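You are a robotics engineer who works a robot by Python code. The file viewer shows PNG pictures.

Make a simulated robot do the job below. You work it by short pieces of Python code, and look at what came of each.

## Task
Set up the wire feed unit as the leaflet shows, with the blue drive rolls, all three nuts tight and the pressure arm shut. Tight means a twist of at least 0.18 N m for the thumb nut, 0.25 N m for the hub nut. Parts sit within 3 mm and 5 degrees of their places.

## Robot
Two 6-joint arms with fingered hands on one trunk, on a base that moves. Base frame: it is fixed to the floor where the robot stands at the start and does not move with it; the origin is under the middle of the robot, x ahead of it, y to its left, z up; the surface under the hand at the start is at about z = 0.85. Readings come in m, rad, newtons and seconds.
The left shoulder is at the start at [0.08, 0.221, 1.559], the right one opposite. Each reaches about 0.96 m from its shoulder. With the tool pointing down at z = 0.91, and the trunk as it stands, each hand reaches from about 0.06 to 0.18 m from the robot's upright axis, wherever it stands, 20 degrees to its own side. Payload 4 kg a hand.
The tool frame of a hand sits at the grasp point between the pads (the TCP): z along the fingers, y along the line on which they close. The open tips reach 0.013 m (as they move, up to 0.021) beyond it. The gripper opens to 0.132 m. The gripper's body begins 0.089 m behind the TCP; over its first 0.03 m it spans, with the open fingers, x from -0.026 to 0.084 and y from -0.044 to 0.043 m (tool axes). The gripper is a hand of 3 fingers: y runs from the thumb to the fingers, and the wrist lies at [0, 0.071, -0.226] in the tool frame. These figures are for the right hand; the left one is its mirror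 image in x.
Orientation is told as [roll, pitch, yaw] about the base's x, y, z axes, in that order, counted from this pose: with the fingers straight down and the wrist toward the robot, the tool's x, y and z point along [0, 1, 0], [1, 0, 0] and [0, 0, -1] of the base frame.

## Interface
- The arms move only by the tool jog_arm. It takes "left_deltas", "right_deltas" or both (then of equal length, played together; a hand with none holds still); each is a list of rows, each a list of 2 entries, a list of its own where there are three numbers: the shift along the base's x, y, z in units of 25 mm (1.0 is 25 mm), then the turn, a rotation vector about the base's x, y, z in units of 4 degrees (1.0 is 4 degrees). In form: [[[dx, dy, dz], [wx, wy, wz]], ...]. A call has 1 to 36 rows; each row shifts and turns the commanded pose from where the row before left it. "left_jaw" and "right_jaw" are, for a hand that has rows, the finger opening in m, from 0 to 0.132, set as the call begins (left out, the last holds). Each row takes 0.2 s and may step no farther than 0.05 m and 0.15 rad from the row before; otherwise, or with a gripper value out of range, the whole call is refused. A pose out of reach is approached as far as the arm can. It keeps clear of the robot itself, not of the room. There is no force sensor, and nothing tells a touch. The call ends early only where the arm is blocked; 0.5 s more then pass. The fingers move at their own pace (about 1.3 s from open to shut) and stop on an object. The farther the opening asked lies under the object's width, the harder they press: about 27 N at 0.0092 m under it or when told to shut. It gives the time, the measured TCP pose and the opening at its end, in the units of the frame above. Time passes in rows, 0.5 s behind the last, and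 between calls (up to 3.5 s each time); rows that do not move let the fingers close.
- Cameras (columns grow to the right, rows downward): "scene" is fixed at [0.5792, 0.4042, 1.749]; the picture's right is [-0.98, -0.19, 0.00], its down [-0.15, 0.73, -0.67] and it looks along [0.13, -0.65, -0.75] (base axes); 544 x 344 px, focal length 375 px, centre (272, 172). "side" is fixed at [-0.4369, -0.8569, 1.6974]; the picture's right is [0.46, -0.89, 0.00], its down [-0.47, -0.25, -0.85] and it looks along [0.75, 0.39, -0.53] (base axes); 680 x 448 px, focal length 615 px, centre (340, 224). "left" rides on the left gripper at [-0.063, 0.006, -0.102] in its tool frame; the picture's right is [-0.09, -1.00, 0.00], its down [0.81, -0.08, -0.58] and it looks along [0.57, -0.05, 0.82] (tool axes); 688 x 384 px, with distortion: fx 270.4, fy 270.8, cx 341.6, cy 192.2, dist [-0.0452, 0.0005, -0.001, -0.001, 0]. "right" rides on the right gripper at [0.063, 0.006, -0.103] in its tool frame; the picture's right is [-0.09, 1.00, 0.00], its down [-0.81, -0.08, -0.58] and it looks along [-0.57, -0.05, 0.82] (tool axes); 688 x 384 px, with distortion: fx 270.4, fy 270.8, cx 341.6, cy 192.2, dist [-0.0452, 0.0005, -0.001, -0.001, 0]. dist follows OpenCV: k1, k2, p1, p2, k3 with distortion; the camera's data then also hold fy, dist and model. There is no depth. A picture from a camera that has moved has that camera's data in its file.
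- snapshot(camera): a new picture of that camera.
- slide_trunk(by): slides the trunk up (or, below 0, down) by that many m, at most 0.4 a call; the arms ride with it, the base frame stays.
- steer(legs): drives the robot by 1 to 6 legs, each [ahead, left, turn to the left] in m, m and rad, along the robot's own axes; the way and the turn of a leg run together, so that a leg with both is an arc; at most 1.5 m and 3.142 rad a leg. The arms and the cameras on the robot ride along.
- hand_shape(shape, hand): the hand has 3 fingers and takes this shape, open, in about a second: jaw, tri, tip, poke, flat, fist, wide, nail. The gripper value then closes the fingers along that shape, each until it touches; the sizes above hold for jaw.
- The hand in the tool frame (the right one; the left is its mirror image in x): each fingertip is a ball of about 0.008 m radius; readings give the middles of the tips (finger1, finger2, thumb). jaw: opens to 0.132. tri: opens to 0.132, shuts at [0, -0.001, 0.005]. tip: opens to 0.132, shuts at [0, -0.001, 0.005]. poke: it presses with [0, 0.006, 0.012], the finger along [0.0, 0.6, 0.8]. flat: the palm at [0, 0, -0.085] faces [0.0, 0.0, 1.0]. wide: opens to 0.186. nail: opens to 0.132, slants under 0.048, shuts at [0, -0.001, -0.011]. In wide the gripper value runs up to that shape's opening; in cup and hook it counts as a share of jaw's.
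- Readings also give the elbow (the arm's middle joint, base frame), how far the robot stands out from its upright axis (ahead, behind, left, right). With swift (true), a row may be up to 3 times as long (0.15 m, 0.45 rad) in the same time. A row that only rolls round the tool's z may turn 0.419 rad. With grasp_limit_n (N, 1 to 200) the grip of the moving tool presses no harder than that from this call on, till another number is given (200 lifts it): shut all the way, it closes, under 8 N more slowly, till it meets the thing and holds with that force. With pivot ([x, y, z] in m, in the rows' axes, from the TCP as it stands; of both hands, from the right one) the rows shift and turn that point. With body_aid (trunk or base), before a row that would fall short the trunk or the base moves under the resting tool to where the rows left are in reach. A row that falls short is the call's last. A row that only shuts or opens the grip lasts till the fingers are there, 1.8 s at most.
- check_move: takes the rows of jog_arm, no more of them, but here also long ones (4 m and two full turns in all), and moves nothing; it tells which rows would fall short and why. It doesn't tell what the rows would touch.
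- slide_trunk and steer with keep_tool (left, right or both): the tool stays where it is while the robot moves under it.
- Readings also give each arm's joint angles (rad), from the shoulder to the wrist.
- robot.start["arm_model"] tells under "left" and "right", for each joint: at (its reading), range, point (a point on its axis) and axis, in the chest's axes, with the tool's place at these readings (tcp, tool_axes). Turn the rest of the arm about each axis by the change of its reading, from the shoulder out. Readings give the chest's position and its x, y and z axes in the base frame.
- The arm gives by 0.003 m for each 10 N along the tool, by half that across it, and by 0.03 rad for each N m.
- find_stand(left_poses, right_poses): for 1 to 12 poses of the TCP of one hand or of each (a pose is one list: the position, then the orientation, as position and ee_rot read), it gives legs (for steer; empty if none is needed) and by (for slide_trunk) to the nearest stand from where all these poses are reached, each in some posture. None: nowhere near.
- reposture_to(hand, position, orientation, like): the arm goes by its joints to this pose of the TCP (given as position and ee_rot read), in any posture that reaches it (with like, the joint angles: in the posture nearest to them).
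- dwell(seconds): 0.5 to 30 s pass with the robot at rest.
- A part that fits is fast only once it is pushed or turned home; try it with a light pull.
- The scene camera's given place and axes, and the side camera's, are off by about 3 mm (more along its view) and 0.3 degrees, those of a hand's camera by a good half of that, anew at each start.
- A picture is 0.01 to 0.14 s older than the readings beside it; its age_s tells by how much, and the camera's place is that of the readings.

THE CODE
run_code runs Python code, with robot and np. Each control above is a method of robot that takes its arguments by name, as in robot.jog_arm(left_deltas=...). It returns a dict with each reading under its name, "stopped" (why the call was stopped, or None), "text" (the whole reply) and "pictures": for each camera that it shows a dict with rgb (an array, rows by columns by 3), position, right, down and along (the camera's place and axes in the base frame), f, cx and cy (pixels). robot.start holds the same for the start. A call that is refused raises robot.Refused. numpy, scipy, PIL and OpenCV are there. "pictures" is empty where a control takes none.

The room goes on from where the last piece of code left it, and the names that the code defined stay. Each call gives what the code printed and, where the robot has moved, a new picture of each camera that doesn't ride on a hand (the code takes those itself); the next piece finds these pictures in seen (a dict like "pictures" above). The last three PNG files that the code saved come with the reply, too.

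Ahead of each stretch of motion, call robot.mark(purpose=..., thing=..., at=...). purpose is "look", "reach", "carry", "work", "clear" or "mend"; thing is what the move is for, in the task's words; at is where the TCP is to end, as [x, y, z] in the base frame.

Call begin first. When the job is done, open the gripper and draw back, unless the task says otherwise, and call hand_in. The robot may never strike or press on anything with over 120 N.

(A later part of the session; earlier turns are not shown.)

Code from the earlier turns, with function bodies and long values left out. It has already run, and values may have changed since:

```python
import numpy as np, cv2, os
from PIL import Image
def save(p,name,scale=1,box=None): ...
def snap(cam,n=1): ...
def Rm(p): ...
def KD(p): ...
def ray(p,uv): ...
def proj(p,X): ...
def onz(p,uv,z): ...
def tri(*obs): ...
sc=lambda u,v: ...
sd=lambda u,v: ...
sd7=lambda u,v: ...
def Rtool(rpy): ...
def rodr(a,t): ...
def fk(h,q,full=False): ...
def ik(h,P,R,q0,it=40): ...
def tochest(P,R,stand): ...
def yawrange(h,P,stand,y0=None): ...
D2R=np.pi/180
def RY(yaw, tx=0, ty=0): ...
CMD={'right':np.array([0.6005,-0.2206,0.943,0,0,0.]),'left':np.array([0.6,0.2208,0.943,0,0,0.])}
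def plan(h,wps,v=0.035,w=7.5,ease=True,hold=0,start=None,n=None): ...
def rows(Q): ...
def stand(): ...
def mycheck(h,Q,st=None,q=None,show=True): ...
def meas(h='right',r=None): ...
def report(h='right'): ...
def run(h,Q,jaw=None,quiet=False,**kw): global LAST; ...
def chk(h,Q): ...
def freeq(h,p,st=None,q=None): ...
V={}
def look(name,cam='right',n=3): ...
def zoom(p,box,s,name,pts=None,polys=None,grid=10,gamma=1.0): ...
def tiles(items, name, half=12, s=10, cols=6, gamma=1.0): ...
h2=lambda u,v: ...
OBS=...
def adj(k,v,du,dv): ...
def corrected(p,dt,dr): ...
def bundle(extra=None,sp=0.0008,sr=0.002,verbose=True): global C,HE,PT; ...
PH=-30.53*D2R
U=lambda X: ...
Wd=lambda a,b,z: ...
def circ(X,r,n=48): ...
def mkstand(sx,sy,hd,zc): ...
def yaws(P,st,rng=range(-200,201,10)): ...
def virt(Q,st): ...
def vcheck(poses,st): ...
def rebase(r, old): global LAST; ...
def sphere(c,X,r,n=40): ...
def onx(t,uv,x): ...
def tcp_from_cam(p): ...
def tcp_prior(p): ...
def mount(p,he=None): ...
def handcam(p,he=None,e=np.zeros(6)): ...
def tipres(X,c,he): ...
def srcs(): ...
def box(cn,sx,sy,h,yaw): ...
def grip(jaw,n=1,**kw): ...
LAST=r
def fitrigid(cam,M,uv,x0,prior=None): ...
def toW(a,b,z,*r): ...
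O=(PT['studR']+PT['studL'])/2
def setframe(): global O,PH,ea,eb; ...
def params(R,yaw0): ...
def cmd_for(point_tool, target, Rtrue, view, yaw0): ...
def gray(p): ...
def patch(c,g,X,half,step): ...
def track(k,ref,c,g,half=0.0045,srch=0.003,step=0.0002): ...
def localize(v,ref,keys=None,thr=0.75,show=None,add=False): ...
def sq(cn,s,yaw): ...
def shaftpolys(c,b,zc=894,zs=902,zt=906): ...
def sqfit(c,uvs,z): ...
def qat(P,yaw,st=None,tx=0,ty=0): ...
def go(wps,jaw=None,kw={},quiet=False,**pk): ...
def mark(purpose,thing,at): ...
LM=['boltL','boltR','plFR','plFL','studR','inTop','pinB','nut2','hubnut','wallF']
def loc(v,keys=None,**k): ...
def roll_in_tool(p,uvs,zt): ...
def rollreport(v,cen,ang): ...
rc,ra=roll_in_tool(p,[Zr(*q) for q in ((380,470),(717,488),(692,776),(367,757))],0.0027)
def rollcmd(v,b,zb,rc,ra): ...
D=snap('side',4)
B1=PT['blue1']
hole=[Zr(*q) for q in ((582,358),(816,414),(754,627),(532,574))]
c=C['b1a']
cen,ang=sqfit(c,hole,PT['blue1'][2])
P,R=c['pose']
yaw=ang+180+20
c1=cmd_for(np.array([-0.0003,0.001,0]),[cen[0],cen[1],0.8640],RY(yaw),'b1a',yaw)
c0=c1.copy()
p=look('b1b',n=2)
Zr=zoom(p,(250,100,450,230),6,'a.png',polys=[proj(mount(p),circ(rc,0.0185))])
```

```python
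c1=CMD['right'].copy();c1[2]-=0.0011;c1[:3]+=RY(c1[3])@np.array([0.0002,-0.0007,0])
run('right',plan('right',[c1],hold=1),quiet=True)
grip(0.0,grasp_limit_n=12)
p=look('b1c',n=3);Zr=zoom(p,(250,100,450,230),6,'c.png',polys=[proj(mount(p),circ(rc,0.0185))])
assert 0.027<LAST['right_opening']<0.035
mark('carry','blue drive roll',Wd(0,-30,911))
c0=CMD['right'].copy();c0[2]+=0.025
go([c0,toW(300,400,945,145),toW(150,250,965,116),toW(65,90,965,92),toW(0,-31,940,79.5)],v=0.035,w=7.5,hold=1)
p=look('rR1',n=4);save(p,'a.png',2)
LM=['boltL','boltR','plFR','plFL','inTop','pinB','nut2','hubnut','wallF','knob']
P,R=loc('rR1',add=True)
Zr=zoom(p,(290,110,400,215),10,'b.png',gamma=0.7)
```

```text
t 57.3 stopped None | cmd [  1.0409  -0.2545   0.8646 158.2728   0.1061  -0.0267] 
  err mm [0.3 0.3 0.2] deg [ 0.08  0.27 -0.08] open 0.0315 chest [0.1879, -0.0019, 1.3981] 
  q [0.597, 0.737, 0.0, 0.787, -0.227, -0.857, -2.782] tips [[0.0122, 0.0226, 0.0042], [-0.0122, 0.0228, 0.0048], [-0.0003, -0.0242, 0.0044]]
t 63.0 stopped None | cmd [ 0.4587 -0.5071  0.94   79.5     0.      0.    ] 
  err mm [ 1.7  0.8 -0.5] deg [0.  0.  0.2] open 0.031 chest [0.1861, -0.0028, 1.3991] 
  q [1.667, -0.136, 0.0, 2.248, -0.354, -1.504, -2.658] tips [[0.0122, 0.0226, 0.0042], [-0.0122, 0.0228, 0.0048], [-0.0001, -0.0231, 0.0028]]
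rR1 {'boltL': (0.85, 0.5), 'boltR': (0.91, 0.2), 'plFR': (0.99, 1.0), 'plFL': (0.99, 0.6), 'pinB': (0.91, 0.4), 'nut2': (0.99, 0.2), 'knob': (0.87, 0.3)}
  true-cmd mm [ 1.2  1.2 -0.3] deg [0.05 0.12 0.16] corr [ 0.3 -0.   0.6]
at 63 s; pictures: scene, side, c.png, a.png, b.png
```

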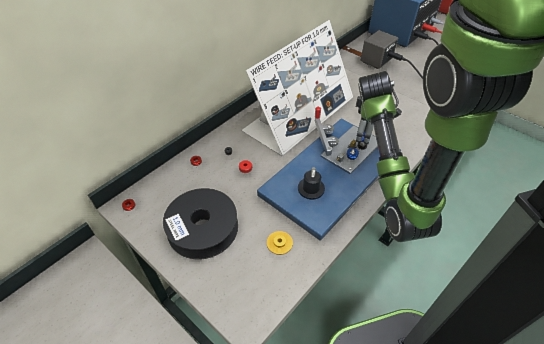

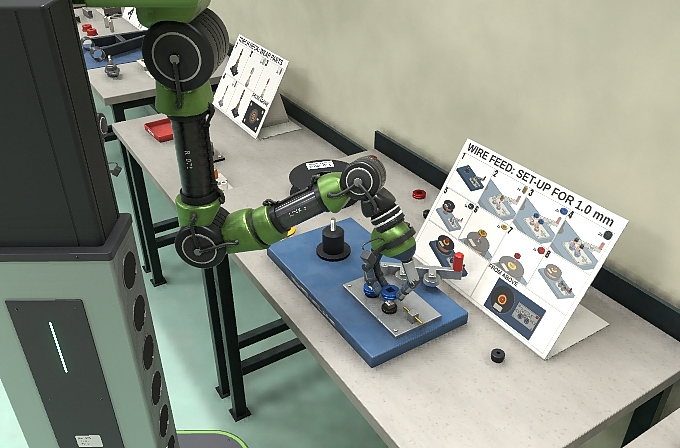

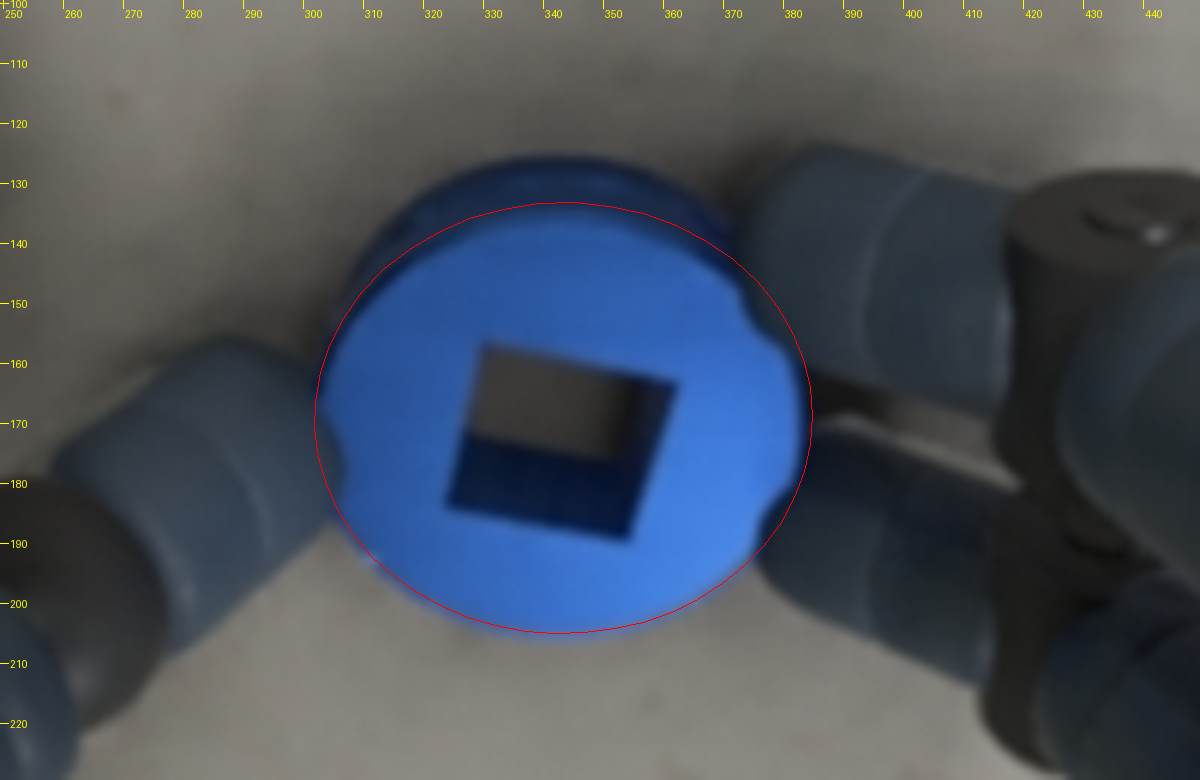

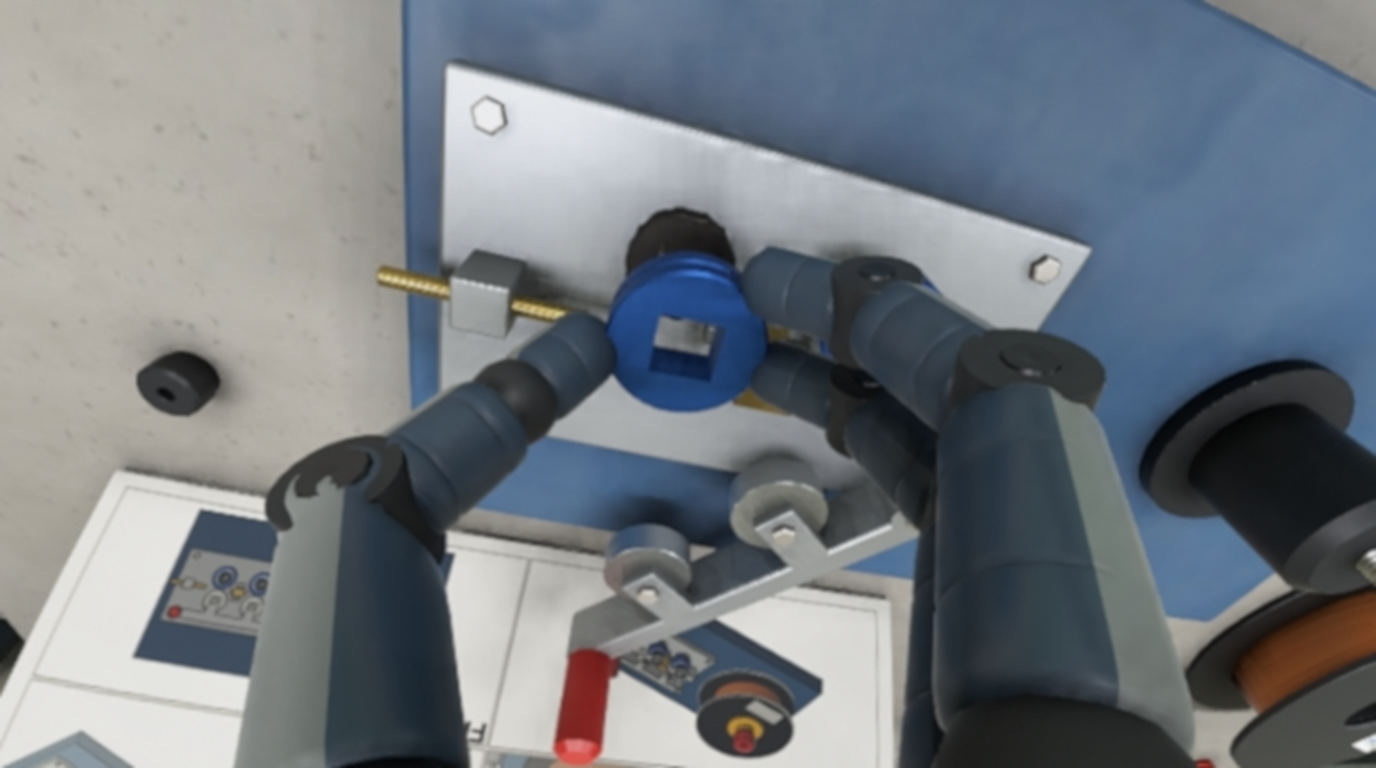

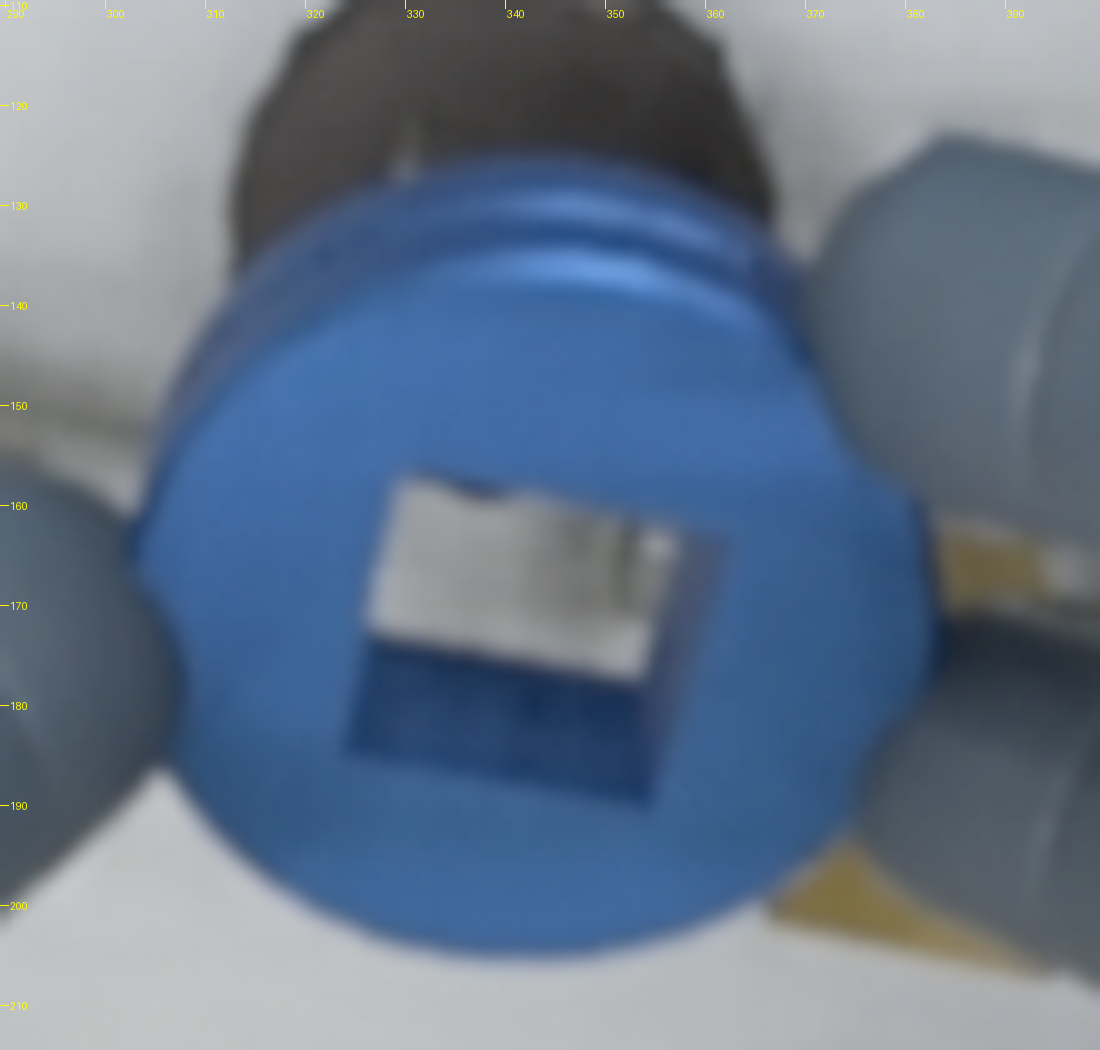

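```python
rc,ra=roll_in_tool(p,[Zr(*q) for q in ((397,470),(740,533),(652,809),(341,752))],0.0028)
rollreport('rR1',rc,ra)
c1=rollcmd('rR1',-30,909.3,rc,ra);c0=c1.copy();c0[2]+=0.012;print(c1)
go([c0,c1],v=0.008,hold=1)
p=look('rR2',n=4);P,R=loc('rR2');rollreport('rR2',rc,ra);c=C['rR2']
Zr=zoom(p,(290,110,420,215),10,'b.png',polys=shaftpolys(c,-30,897,905.5,907.5)[2:]+[proj(mount(p),sq(rc,0.0146,ra))],gamma=0.7)
```

```text
centre [-0.0013  0.0007  0.0028] sides [15.2 15.1 14.8 14.8] dirs [ 107.2 -161.3  -72.    17. ] -> 17.7
roll top [  1.4 -28.3 936.9] bottom [  1.3 -28.3 924.9] turn vs shaft 2.4
[ 0.4566 -0.5078  0.9244 77.1032  0.0255 -0.1325]
t 64.1 stopped None | cmd [ 0.4566 -0.5078  0.9244 77.1032  0.0255 -0.1325] 
  err mm [ 1.5  1.9 -0.5] deg [0.16 0.33 0.02] open 0.031 chest [0.1861, -0.0027, 1.3991] 
  q [1.665, -0.148, 0.0, 2.211, -0.382, -1.473, -2.604] tips [[0.0122, 0.0226, 0.0042], [-0.0122, 0.0228, 0.0048], [-0.0001, -0.0231, 0.0028]]
rR2 {'boltL': (0.83, 0.3), 'boltR': (0.93, 0.3), 'plFR': (0.99, 0.6), 'plFL': (0.99, 1.0), 'pinB': (0.91, 0.6), 'nut2': (1.0, 0.1)}
  true-cmd mm [1.  0.9 0.1] deg [ 0.14  0.34 -0.07] corr [-0.6 -0.5  0.8]
roll top [ -0.  -30.3 921.7] bottom [ -0.1 -30.3 909.7] turn vs shaft -0.2
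at 64 s; pictures: scene, side, b.png
```

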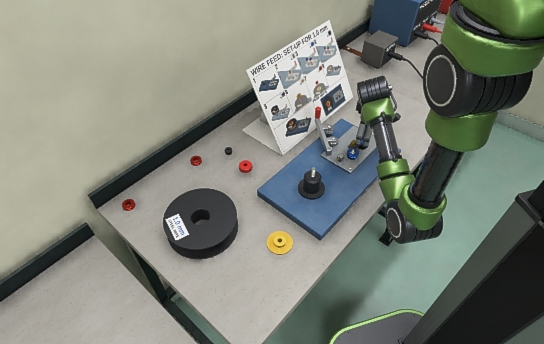

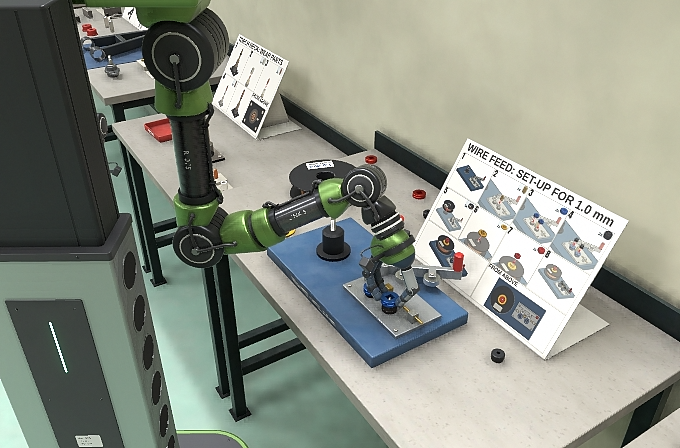

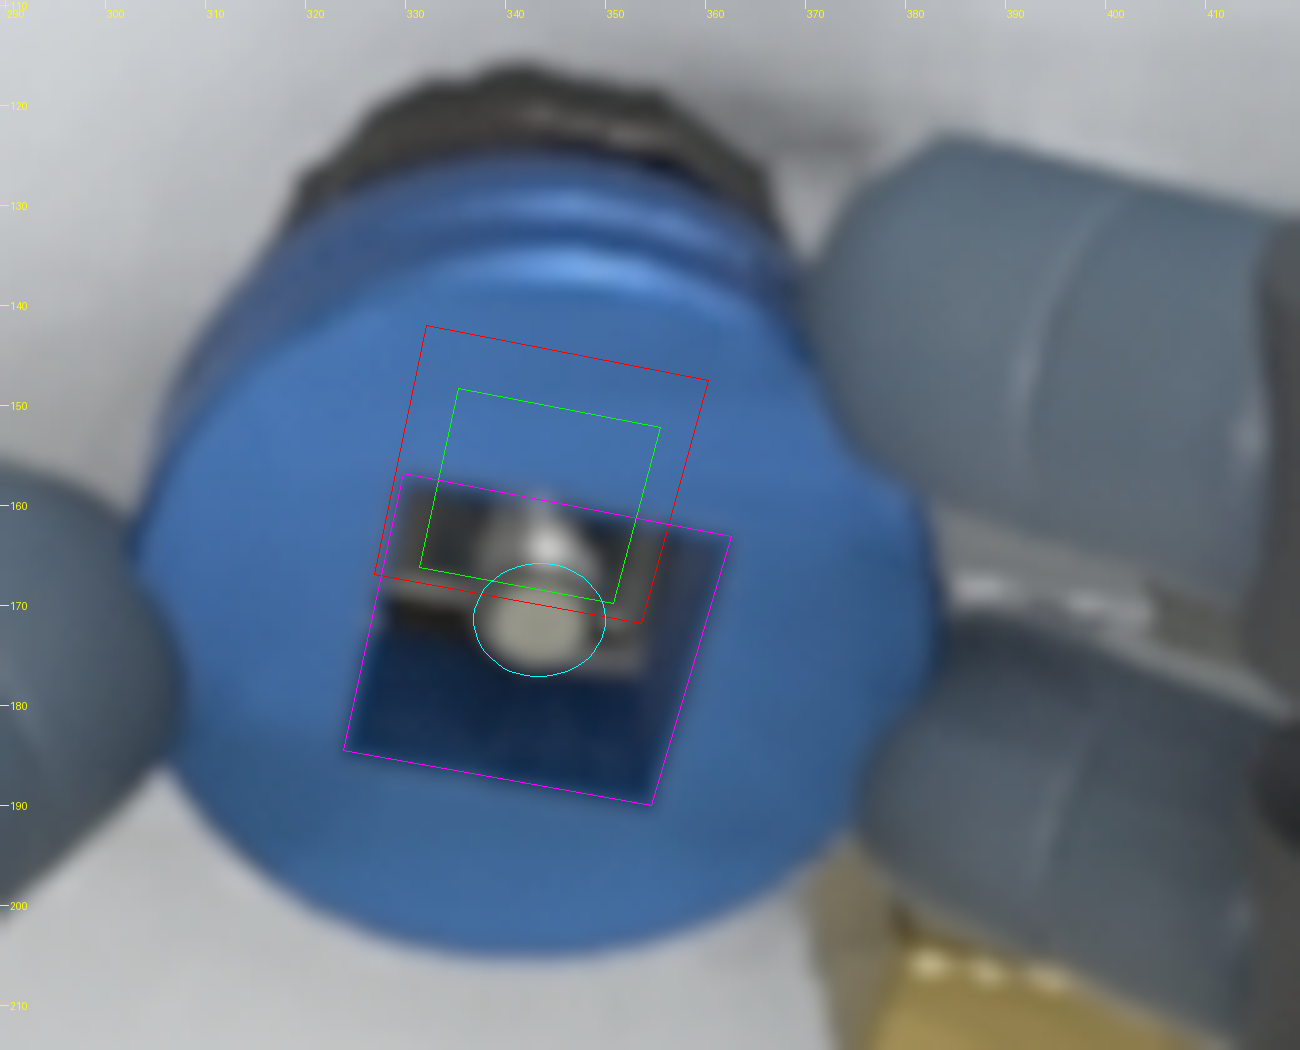

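```python
c0=CMD['right'].copy();c0[:3]+=Wd(0,0.25,-1)-O;c0[3]+=0.2;c1=c0.copy();c1[2]-=0.0108
go([c0,c1],v=0.003,hold=1)
p=look('rR3',n=4);P,R=loc('rR3');rollreport('rR3',rc,ra);c=C['rR3']
Zr=zoom(p,(290,110,420,230),9,'b.png',polys=shaftpolys(c,-30,897,905.5,907.5)[2:]+[proj(mount(p),sq(rc,0.0146,ra)),proj(c,box(Wd(19.7,0,918),0.018,0.012,0.0,PH/D2R+90))],gamma=0.7)
```

```text
t 65.3 stopped None | cmd [ 0.4568 -0.5076  0.9126 77.3032  0.0255 -0.1325] 
  err mm [ 1.6  0.1 -0. ] deg [ 0.16  0.33 -0.18] open 0.031 chest [0.186, -0.0027, 1.3992] 
  q [1.665, -0.161, 0.0, 2.187, -0.384, -1.44, -2.59] tips [[0.0122, 0.0226, 0.0042], [-0.0122, 0.0228, 0.0048], [-0.0001, -0.0231, 0.0028]]
rR3 {'boltL': (0.81, 0.3), 'boltR': (0.94, 0.4), 'plFR': (0.99, 0.5), 'plFL': (0.98, 1.2), 'pinB': (0.9, 0.5), 'nut2': (0.99, 0.0)}
  true-cmd mm [1.1 0.8 0.2] deg [ 0.14  0.33 -0.21] corr [-0.5  0.2 -0.1]
roll top [  0.2 -30.1 910. ] bottom [  0.1 -30.1 898. ] turn vs shaft -0.2
at 65 s; pictures: scene, side, b.png
```

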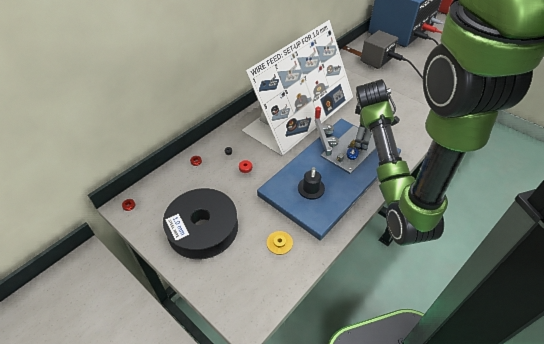

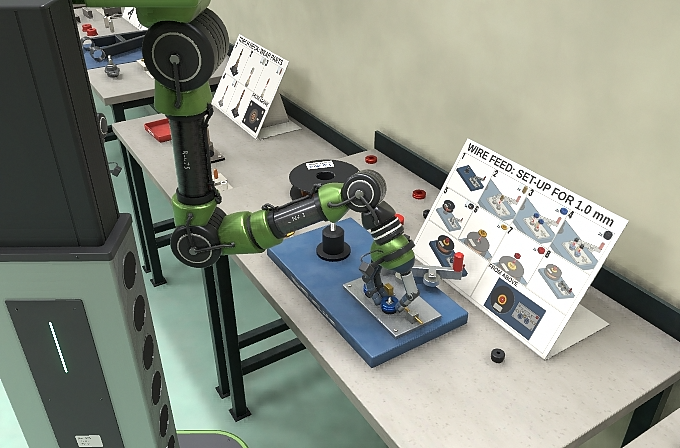

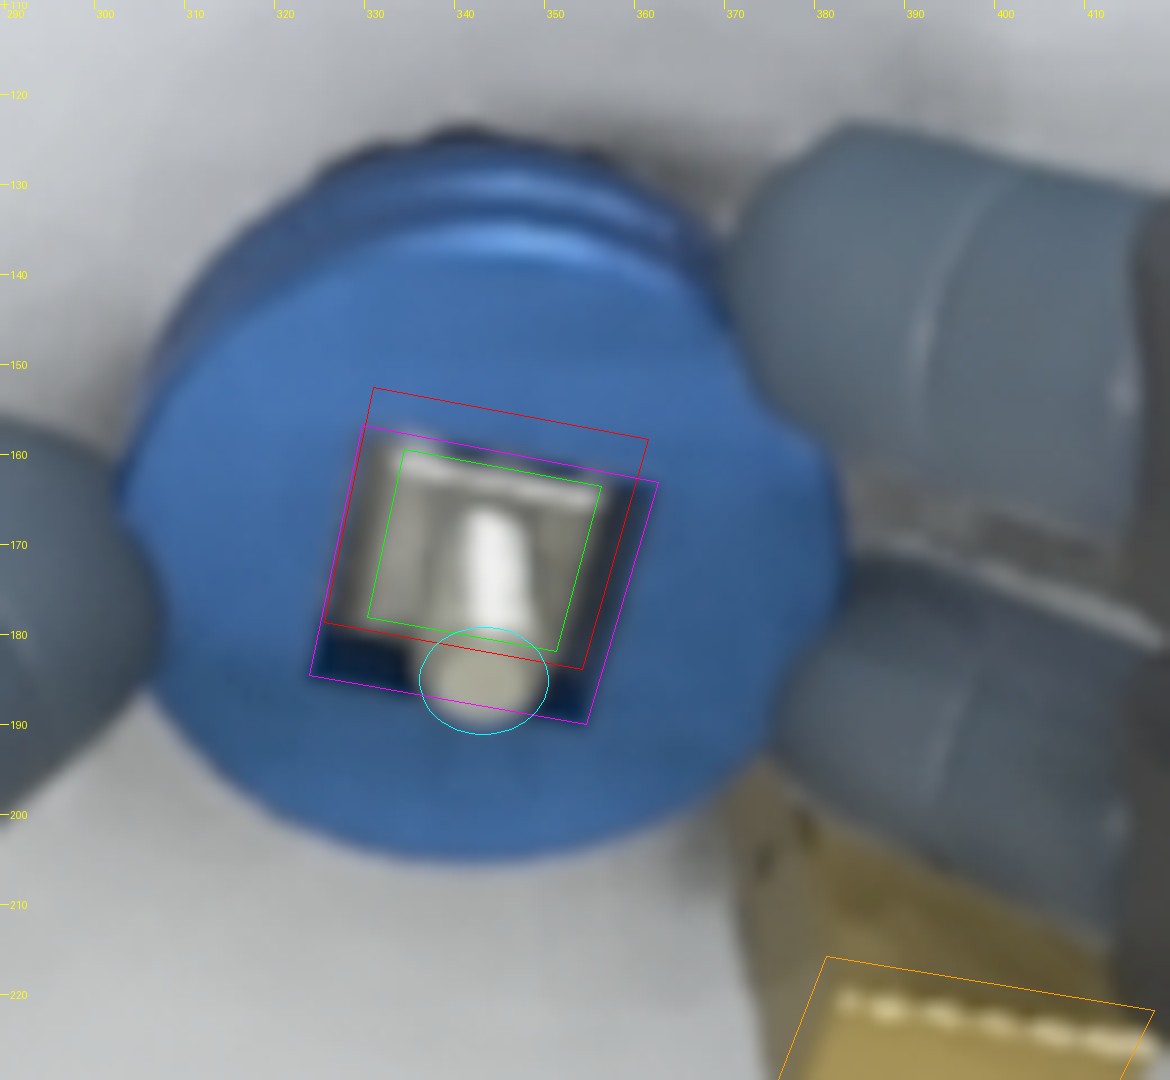

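```python
mark('clear','blue drive roll',Wd(0,-20,965))
grip(0.040,quiet=True)
c0=CMD['right'].copy();c0[2]+=0.022;c0[:3]+=Wd(-0.7,0,0)-O
go([c0,toW(5,-10,968,78)],v=0.015,hold=1)
p=look('rolls',n=5);P,R=loc('rolls',add=True);c=C['rolls'];save(p,'a.png',2)
Zr=zoom(p,(250,60,480,190),6,'b.png',polys=[proj(c,circ(Wd(0,b,909),0.0185)) for b in (-30,30)]+[proj(c,box(Wd(19.7,0,918),0.018,0.012,0.03,PH/D2R+90))],gamma=0.7)
```

```text
t 68.1 stopped None | cmd [ 0.4736 -0.4915  0.968  78.      0.      0.    ] 
  err mm [ 1.9  1.5 -0.9] deg [-0.09  0.14 -0.31] open 0.0408 chest [0.1861, -0.0026, 1.3991] 
  q [1.593, -0.117, 0.0, 2.321, -0.415, -1.62, -2.611] tips [[0.0123, 0.0279, 0.005], [-0.0116, 0.0277, 0.0048], [-0.0002, -0.0294, 0.0041]]
rolls {'boltL': (0.97, 0.1), 'boltR': (0.97, 0.6), 'plFR': (1.0, 0.5), 'plFL': (1.0, 0.1), 'pinB': (0.97, 0.2), 'nut2': (0.99, 0.0), 'wallF': (0.78, 0.4), 'knob': (0.98, 0.3)}
  true-cmd mm [ 0.7  1.1 -0.6] deg [-0.12  0.15 -0.24] corr [-0.9 -0.7  0.1]
at 68 s; pictures: scene, side, a.png, b.png
```

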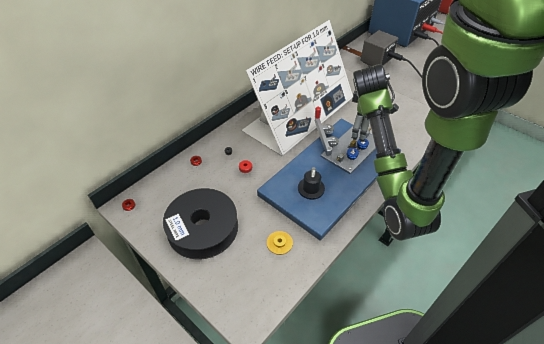

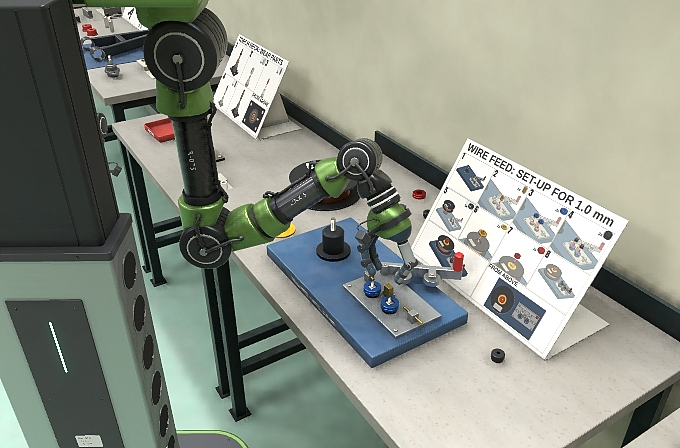

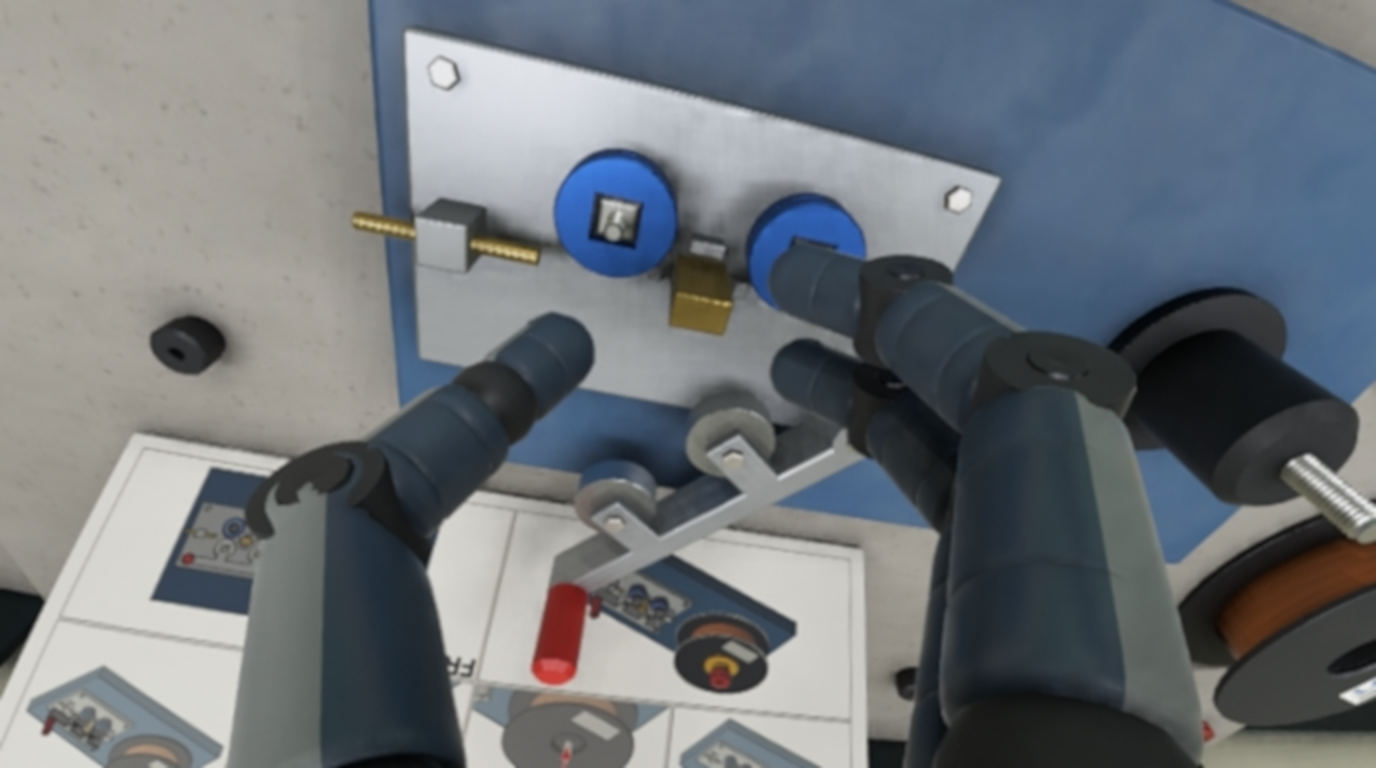

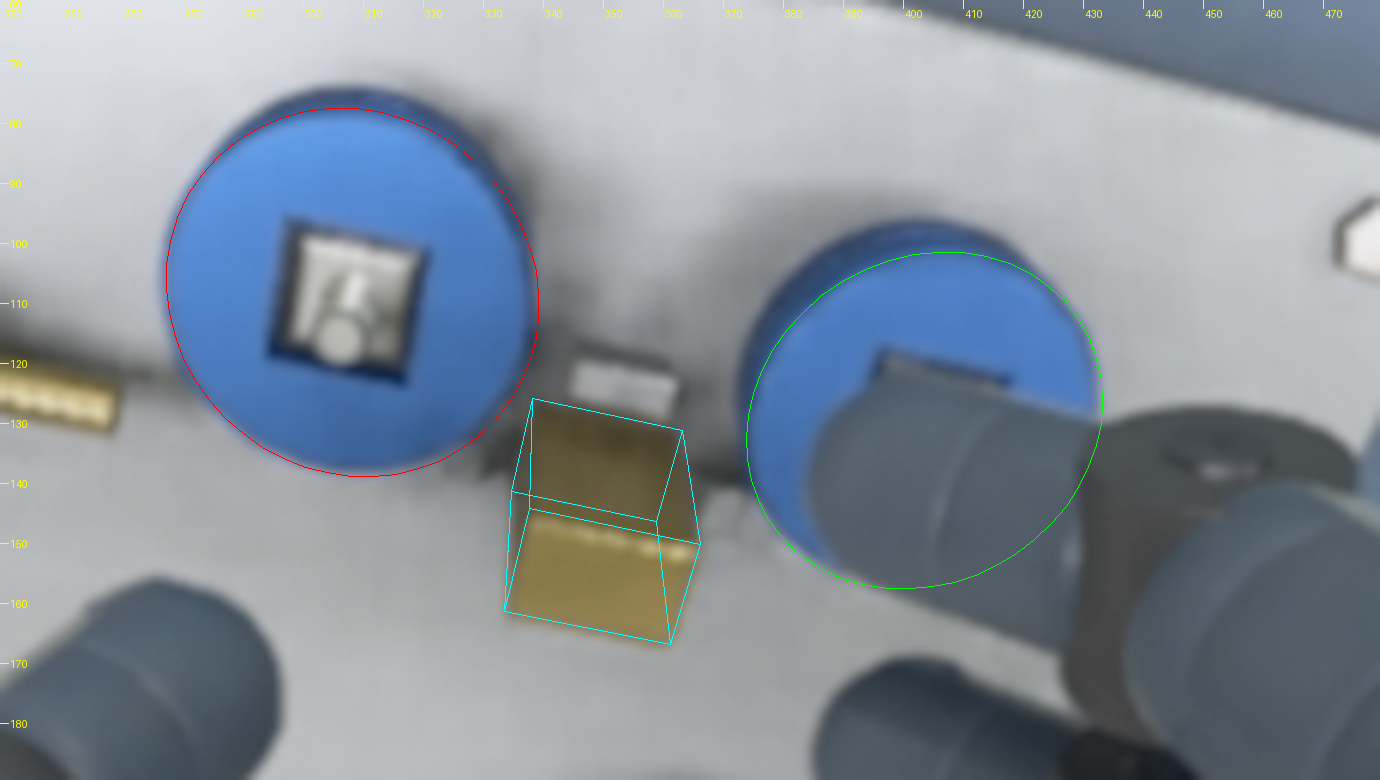

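```python
def cyl(c,X,r,z0,z1): return [proj(c,circ([X[0],X[1],z],r)) for z in (z0,z1)]
bundle(tipres,verbose=False);setframe()
n1,n2,hn,hb=PT['nut1'],PT['nut2'],PT['hubnut'],PT['hub'];print(n1,n2,hn,hb,PT['yellow'])
def multi(items,name,half=30,s=8,cols=3,gamma=0.6):
    W=2*half*s;n=len(items);out=Image.new('RGB',(W*min(cols,n),W*((n+cols-1)//cols)))
    for i,(v_,X,polys) in enumerate(items):
        u,w=proj(C[v_],X).round().astype(int);zoom(V[v_],(u-half,w-half,u+half,w+half),s,'/tmp/t.png',polys=polys(C[v_]),gamma=gamma)
        out.paste(Image.open('/tmp/t.png'),((i%cols)*W,(i//cols)*W))
    out.save(name)
multi([(v_,X-[0,0,.006],(lambda c,X=X:cyl(c,X,0.013,0.85,X[2]))) for v_,X in (('guide1',n1),('standA',n1),('plate1',n1),('rR1',n2),('pock2',n2),('side',n2))],'a.png')
multi([(v_,hn-[0,0,.008],(lambda c,X=hn:cyl(c,X,0.02,0.858,X[2]))) for v_ in ('standA','pock2','side')],'b.png',half=34,s=7)
def hubp(c): return cyl(c,hb,0.0245,0.884,0.932)+cyl(c,hb,0.035,0.878,0.884)+cyl(c,hb,0.018,0.94,0.94)[:1]+cyl(c,hb,0.005,0.94,hb[2])
multi([(v_,np.r_[hb[:2],0.925],hubp) for v_ in ('rolls','start')],'c.png',half=90,s=4,gamma=0.5)
```

```text
HE mm [-1.28  0.12  1.29] deg [-0.11 -0.03  0.21] sd [0.51 0.38 0.88] [0.08 0.09 0.08] cost 62.7
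after_guide [ 0.3 -0.6 -0.4] [ 0.05 -0.08 -0.27]
b1a [ 0.2 -0.2 -0.3] [-0.02  0.01 -0.01]
b2a [-0.  -0.4 -0.2] [-0.01  0.    0.  ]
guide0 [-0.3  0.2 -0.3] [0.   0.03 0.04]
guide1 [-0.1  0.1  0.1] [0.02 0.   0.02]
plate1 [ 0.1  0.1 -0.3] [-0.01  0.03  0.04]
pock1 [0.1 0.8 0.2] [-0.03 -0.01 -0.06]
pock2 [-0.2 -0.4 -0.3] [-0.03  0.06  0.08]
rL1 [0.6 0.4 0.8] [ 0.04 -0.11  0.02]
rR1 [0.3 0.  0.4] [-0.02  0.08 -0.02]
rolls [-0.8 -0.5  0. ] [-0.06  0.    0.04]
scene [-3.   4.2 -0.3] [0.15 0.11 0.01]
side [-0.2 -2.   1.5] [ 0.06  0.11 -0.19]
standA [0.1 1.1 0.4] [ 0.06 -0.07 -0.04]
start [-0.2 -0.5 -0.1] [ 0.05 -0.01 -0.03]
O [ 0.4744 -0.4802  0.    ] PH -30.474400987385472
[ 0.8909 -0.43    0.8667] [ 0.4635 -0.7302  0.8663] [ 0.8169 -0.3695  0.8714] [ 0.5994 -0.3045  0.9706] [ 0.6601 -0.1234  0.8643]
at 68 s; pictures: b.png, t.png, c.png
```

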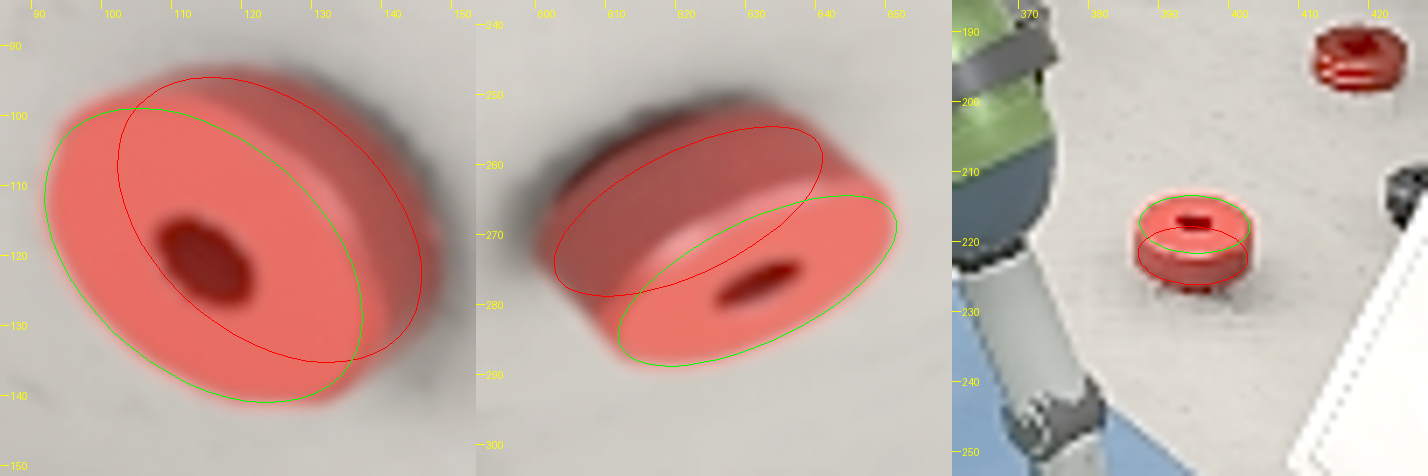

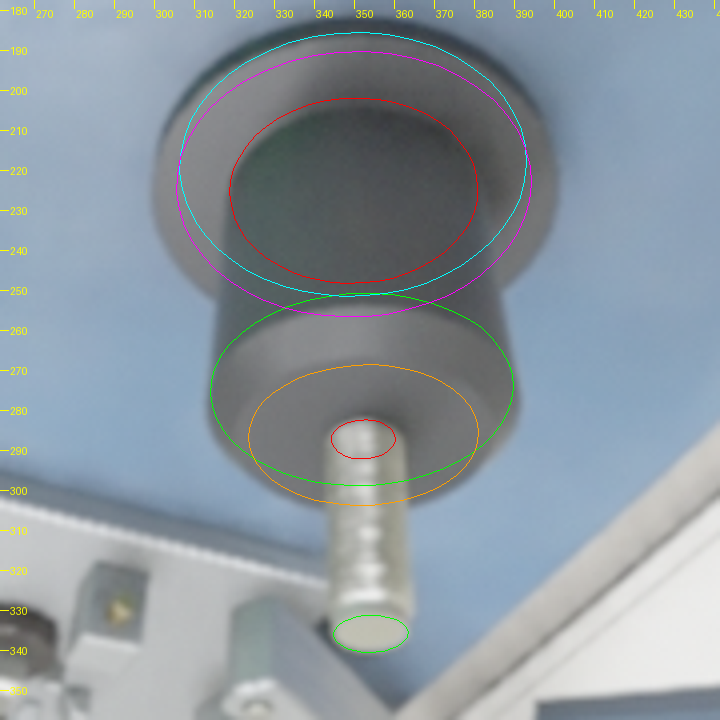

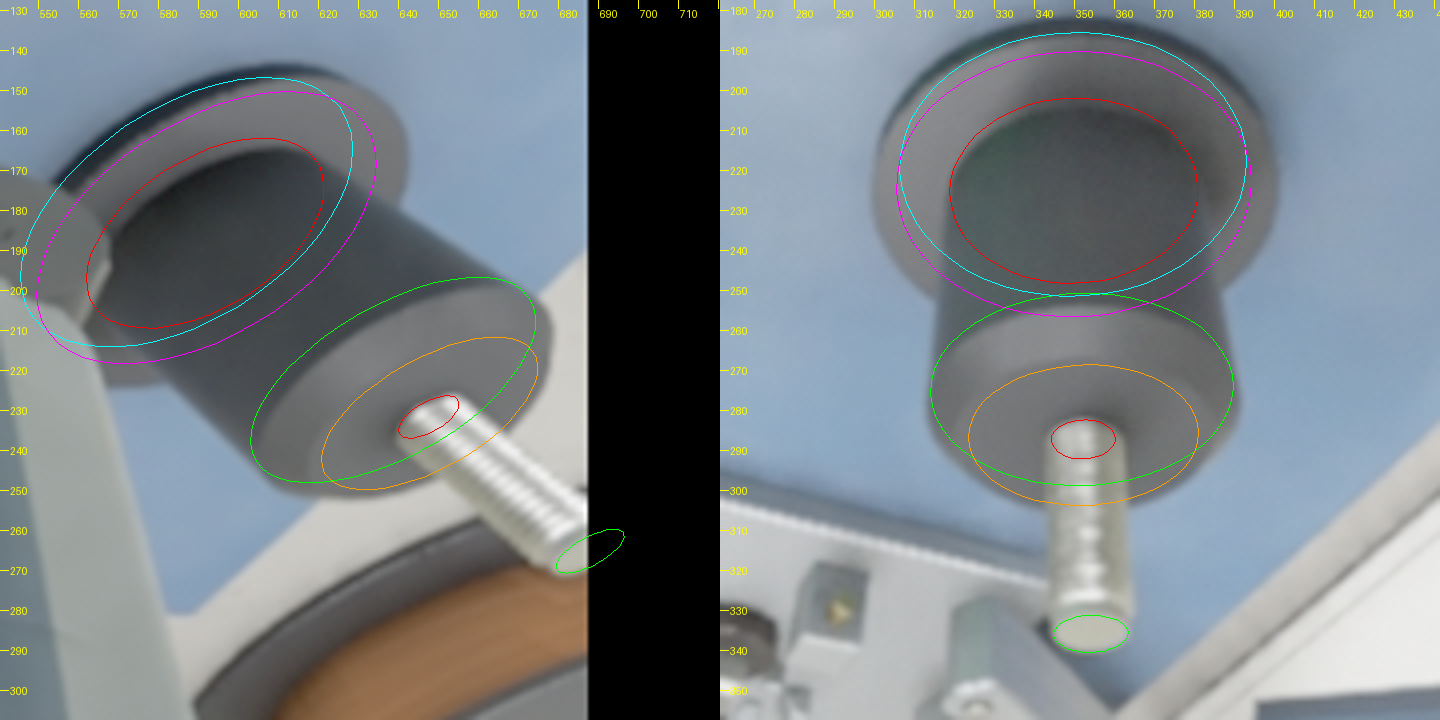

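View /workdir/runs/start0/a.png

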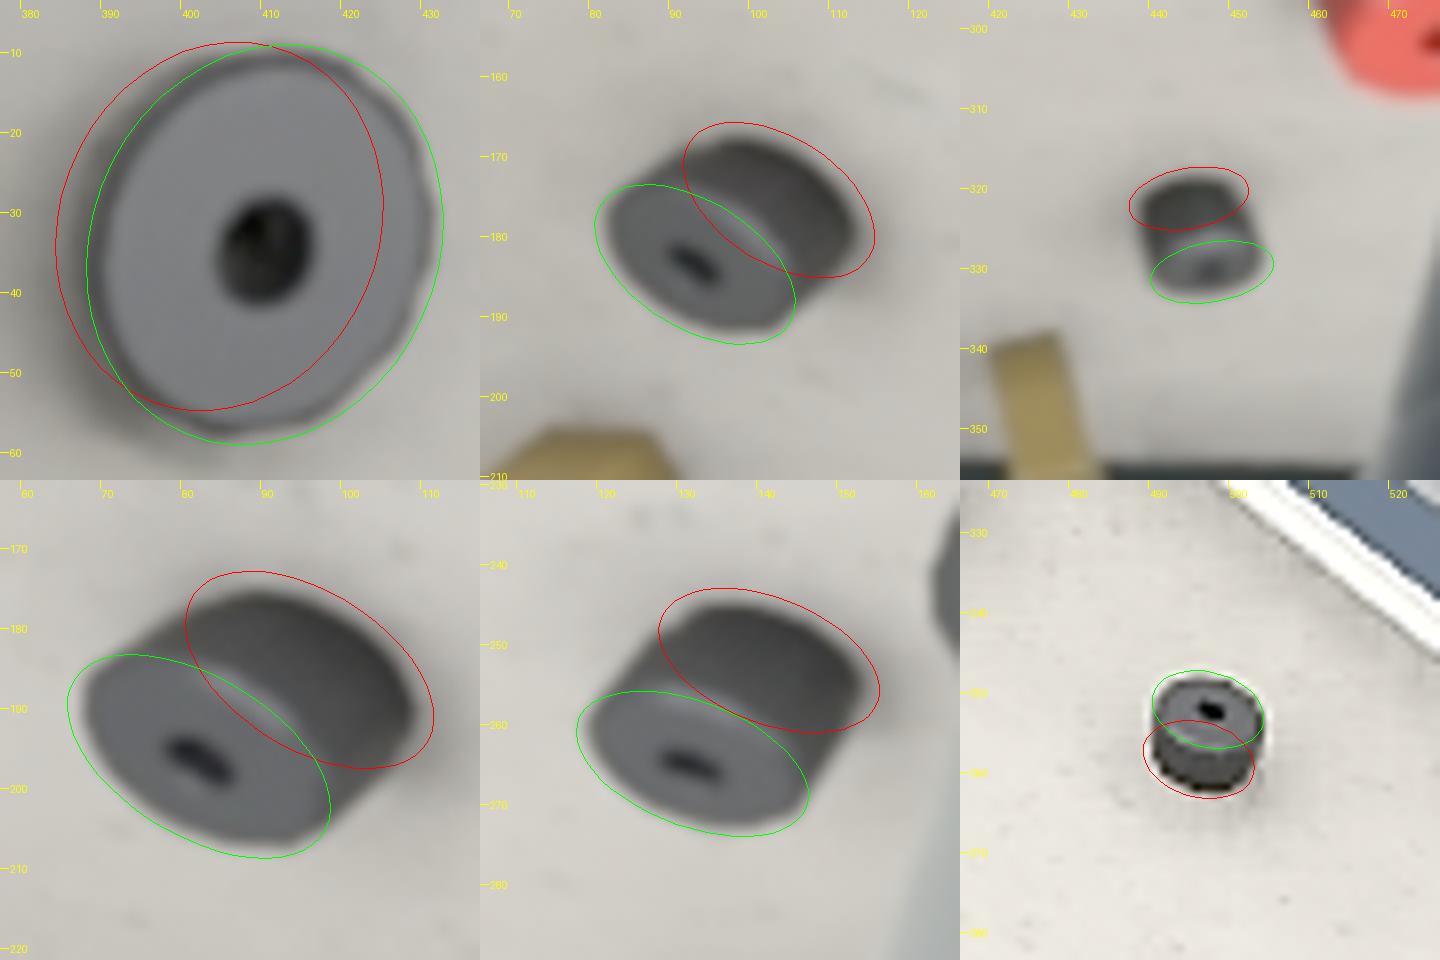

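```python
def multi(items,name,half=30,s=8,cols=3,gamma=0.6):
    W=2*half*s;n=len(items);out=Image.new('RGB',(W*min(cols,n),W*((n+cols-1)//cols)))
    for i,(v_,X,polys) in enumerate(items):
        u,w=proj(C[v_],X).round().astype(int);zoom(V[v_],(u-half,w-half,u+half,w+half),s,'/tmp/t.bmp',polys=polys(C[v_]),gamma=gamma)
        out.paste(Image.open('/tmp/t.bmp'),((i%cols)*W,(i//cols)*W))
    out.save(name)
mark('reach','thumb nut',[n1[0],n1[1],0.867])
go([toW(70,110,970,90),toW(150,215,965,104),toW(270,262,940,105),[n1[0]-0.001,n1[1]-0.0005,0.902,105]],jaw=0.042,v=0.04,w=8,hold=1)
p=look('n1a',n=4);c=handcam(p)
Zr=zoom(p,(290,95,400,185),11,'a.png',polys=[proj(c,circ(n1,0.012))],gamma=0.6)
```

```text
t 71.2 stopped None | cmd [  0.8899  -0.4305   0.902  105.       0.       0.    ] 
  err mm [ 3.2  1.8 -0.5] deg [ 0.14 -0.08 -0.32] open 0.0423 chest [0.1868, -0.0018, 1.3993] 
  q [0.859, 0.492, 0.0, 1.316, -0.553, -1.381, -2.213] tips [[0.0116, 0.0288, 0.006], [-0.0123, 0.0289, 0.0051], [-0.0007, -0.0305, 0.0042]]
at 71 s; pictures: scene, side, a.png
```

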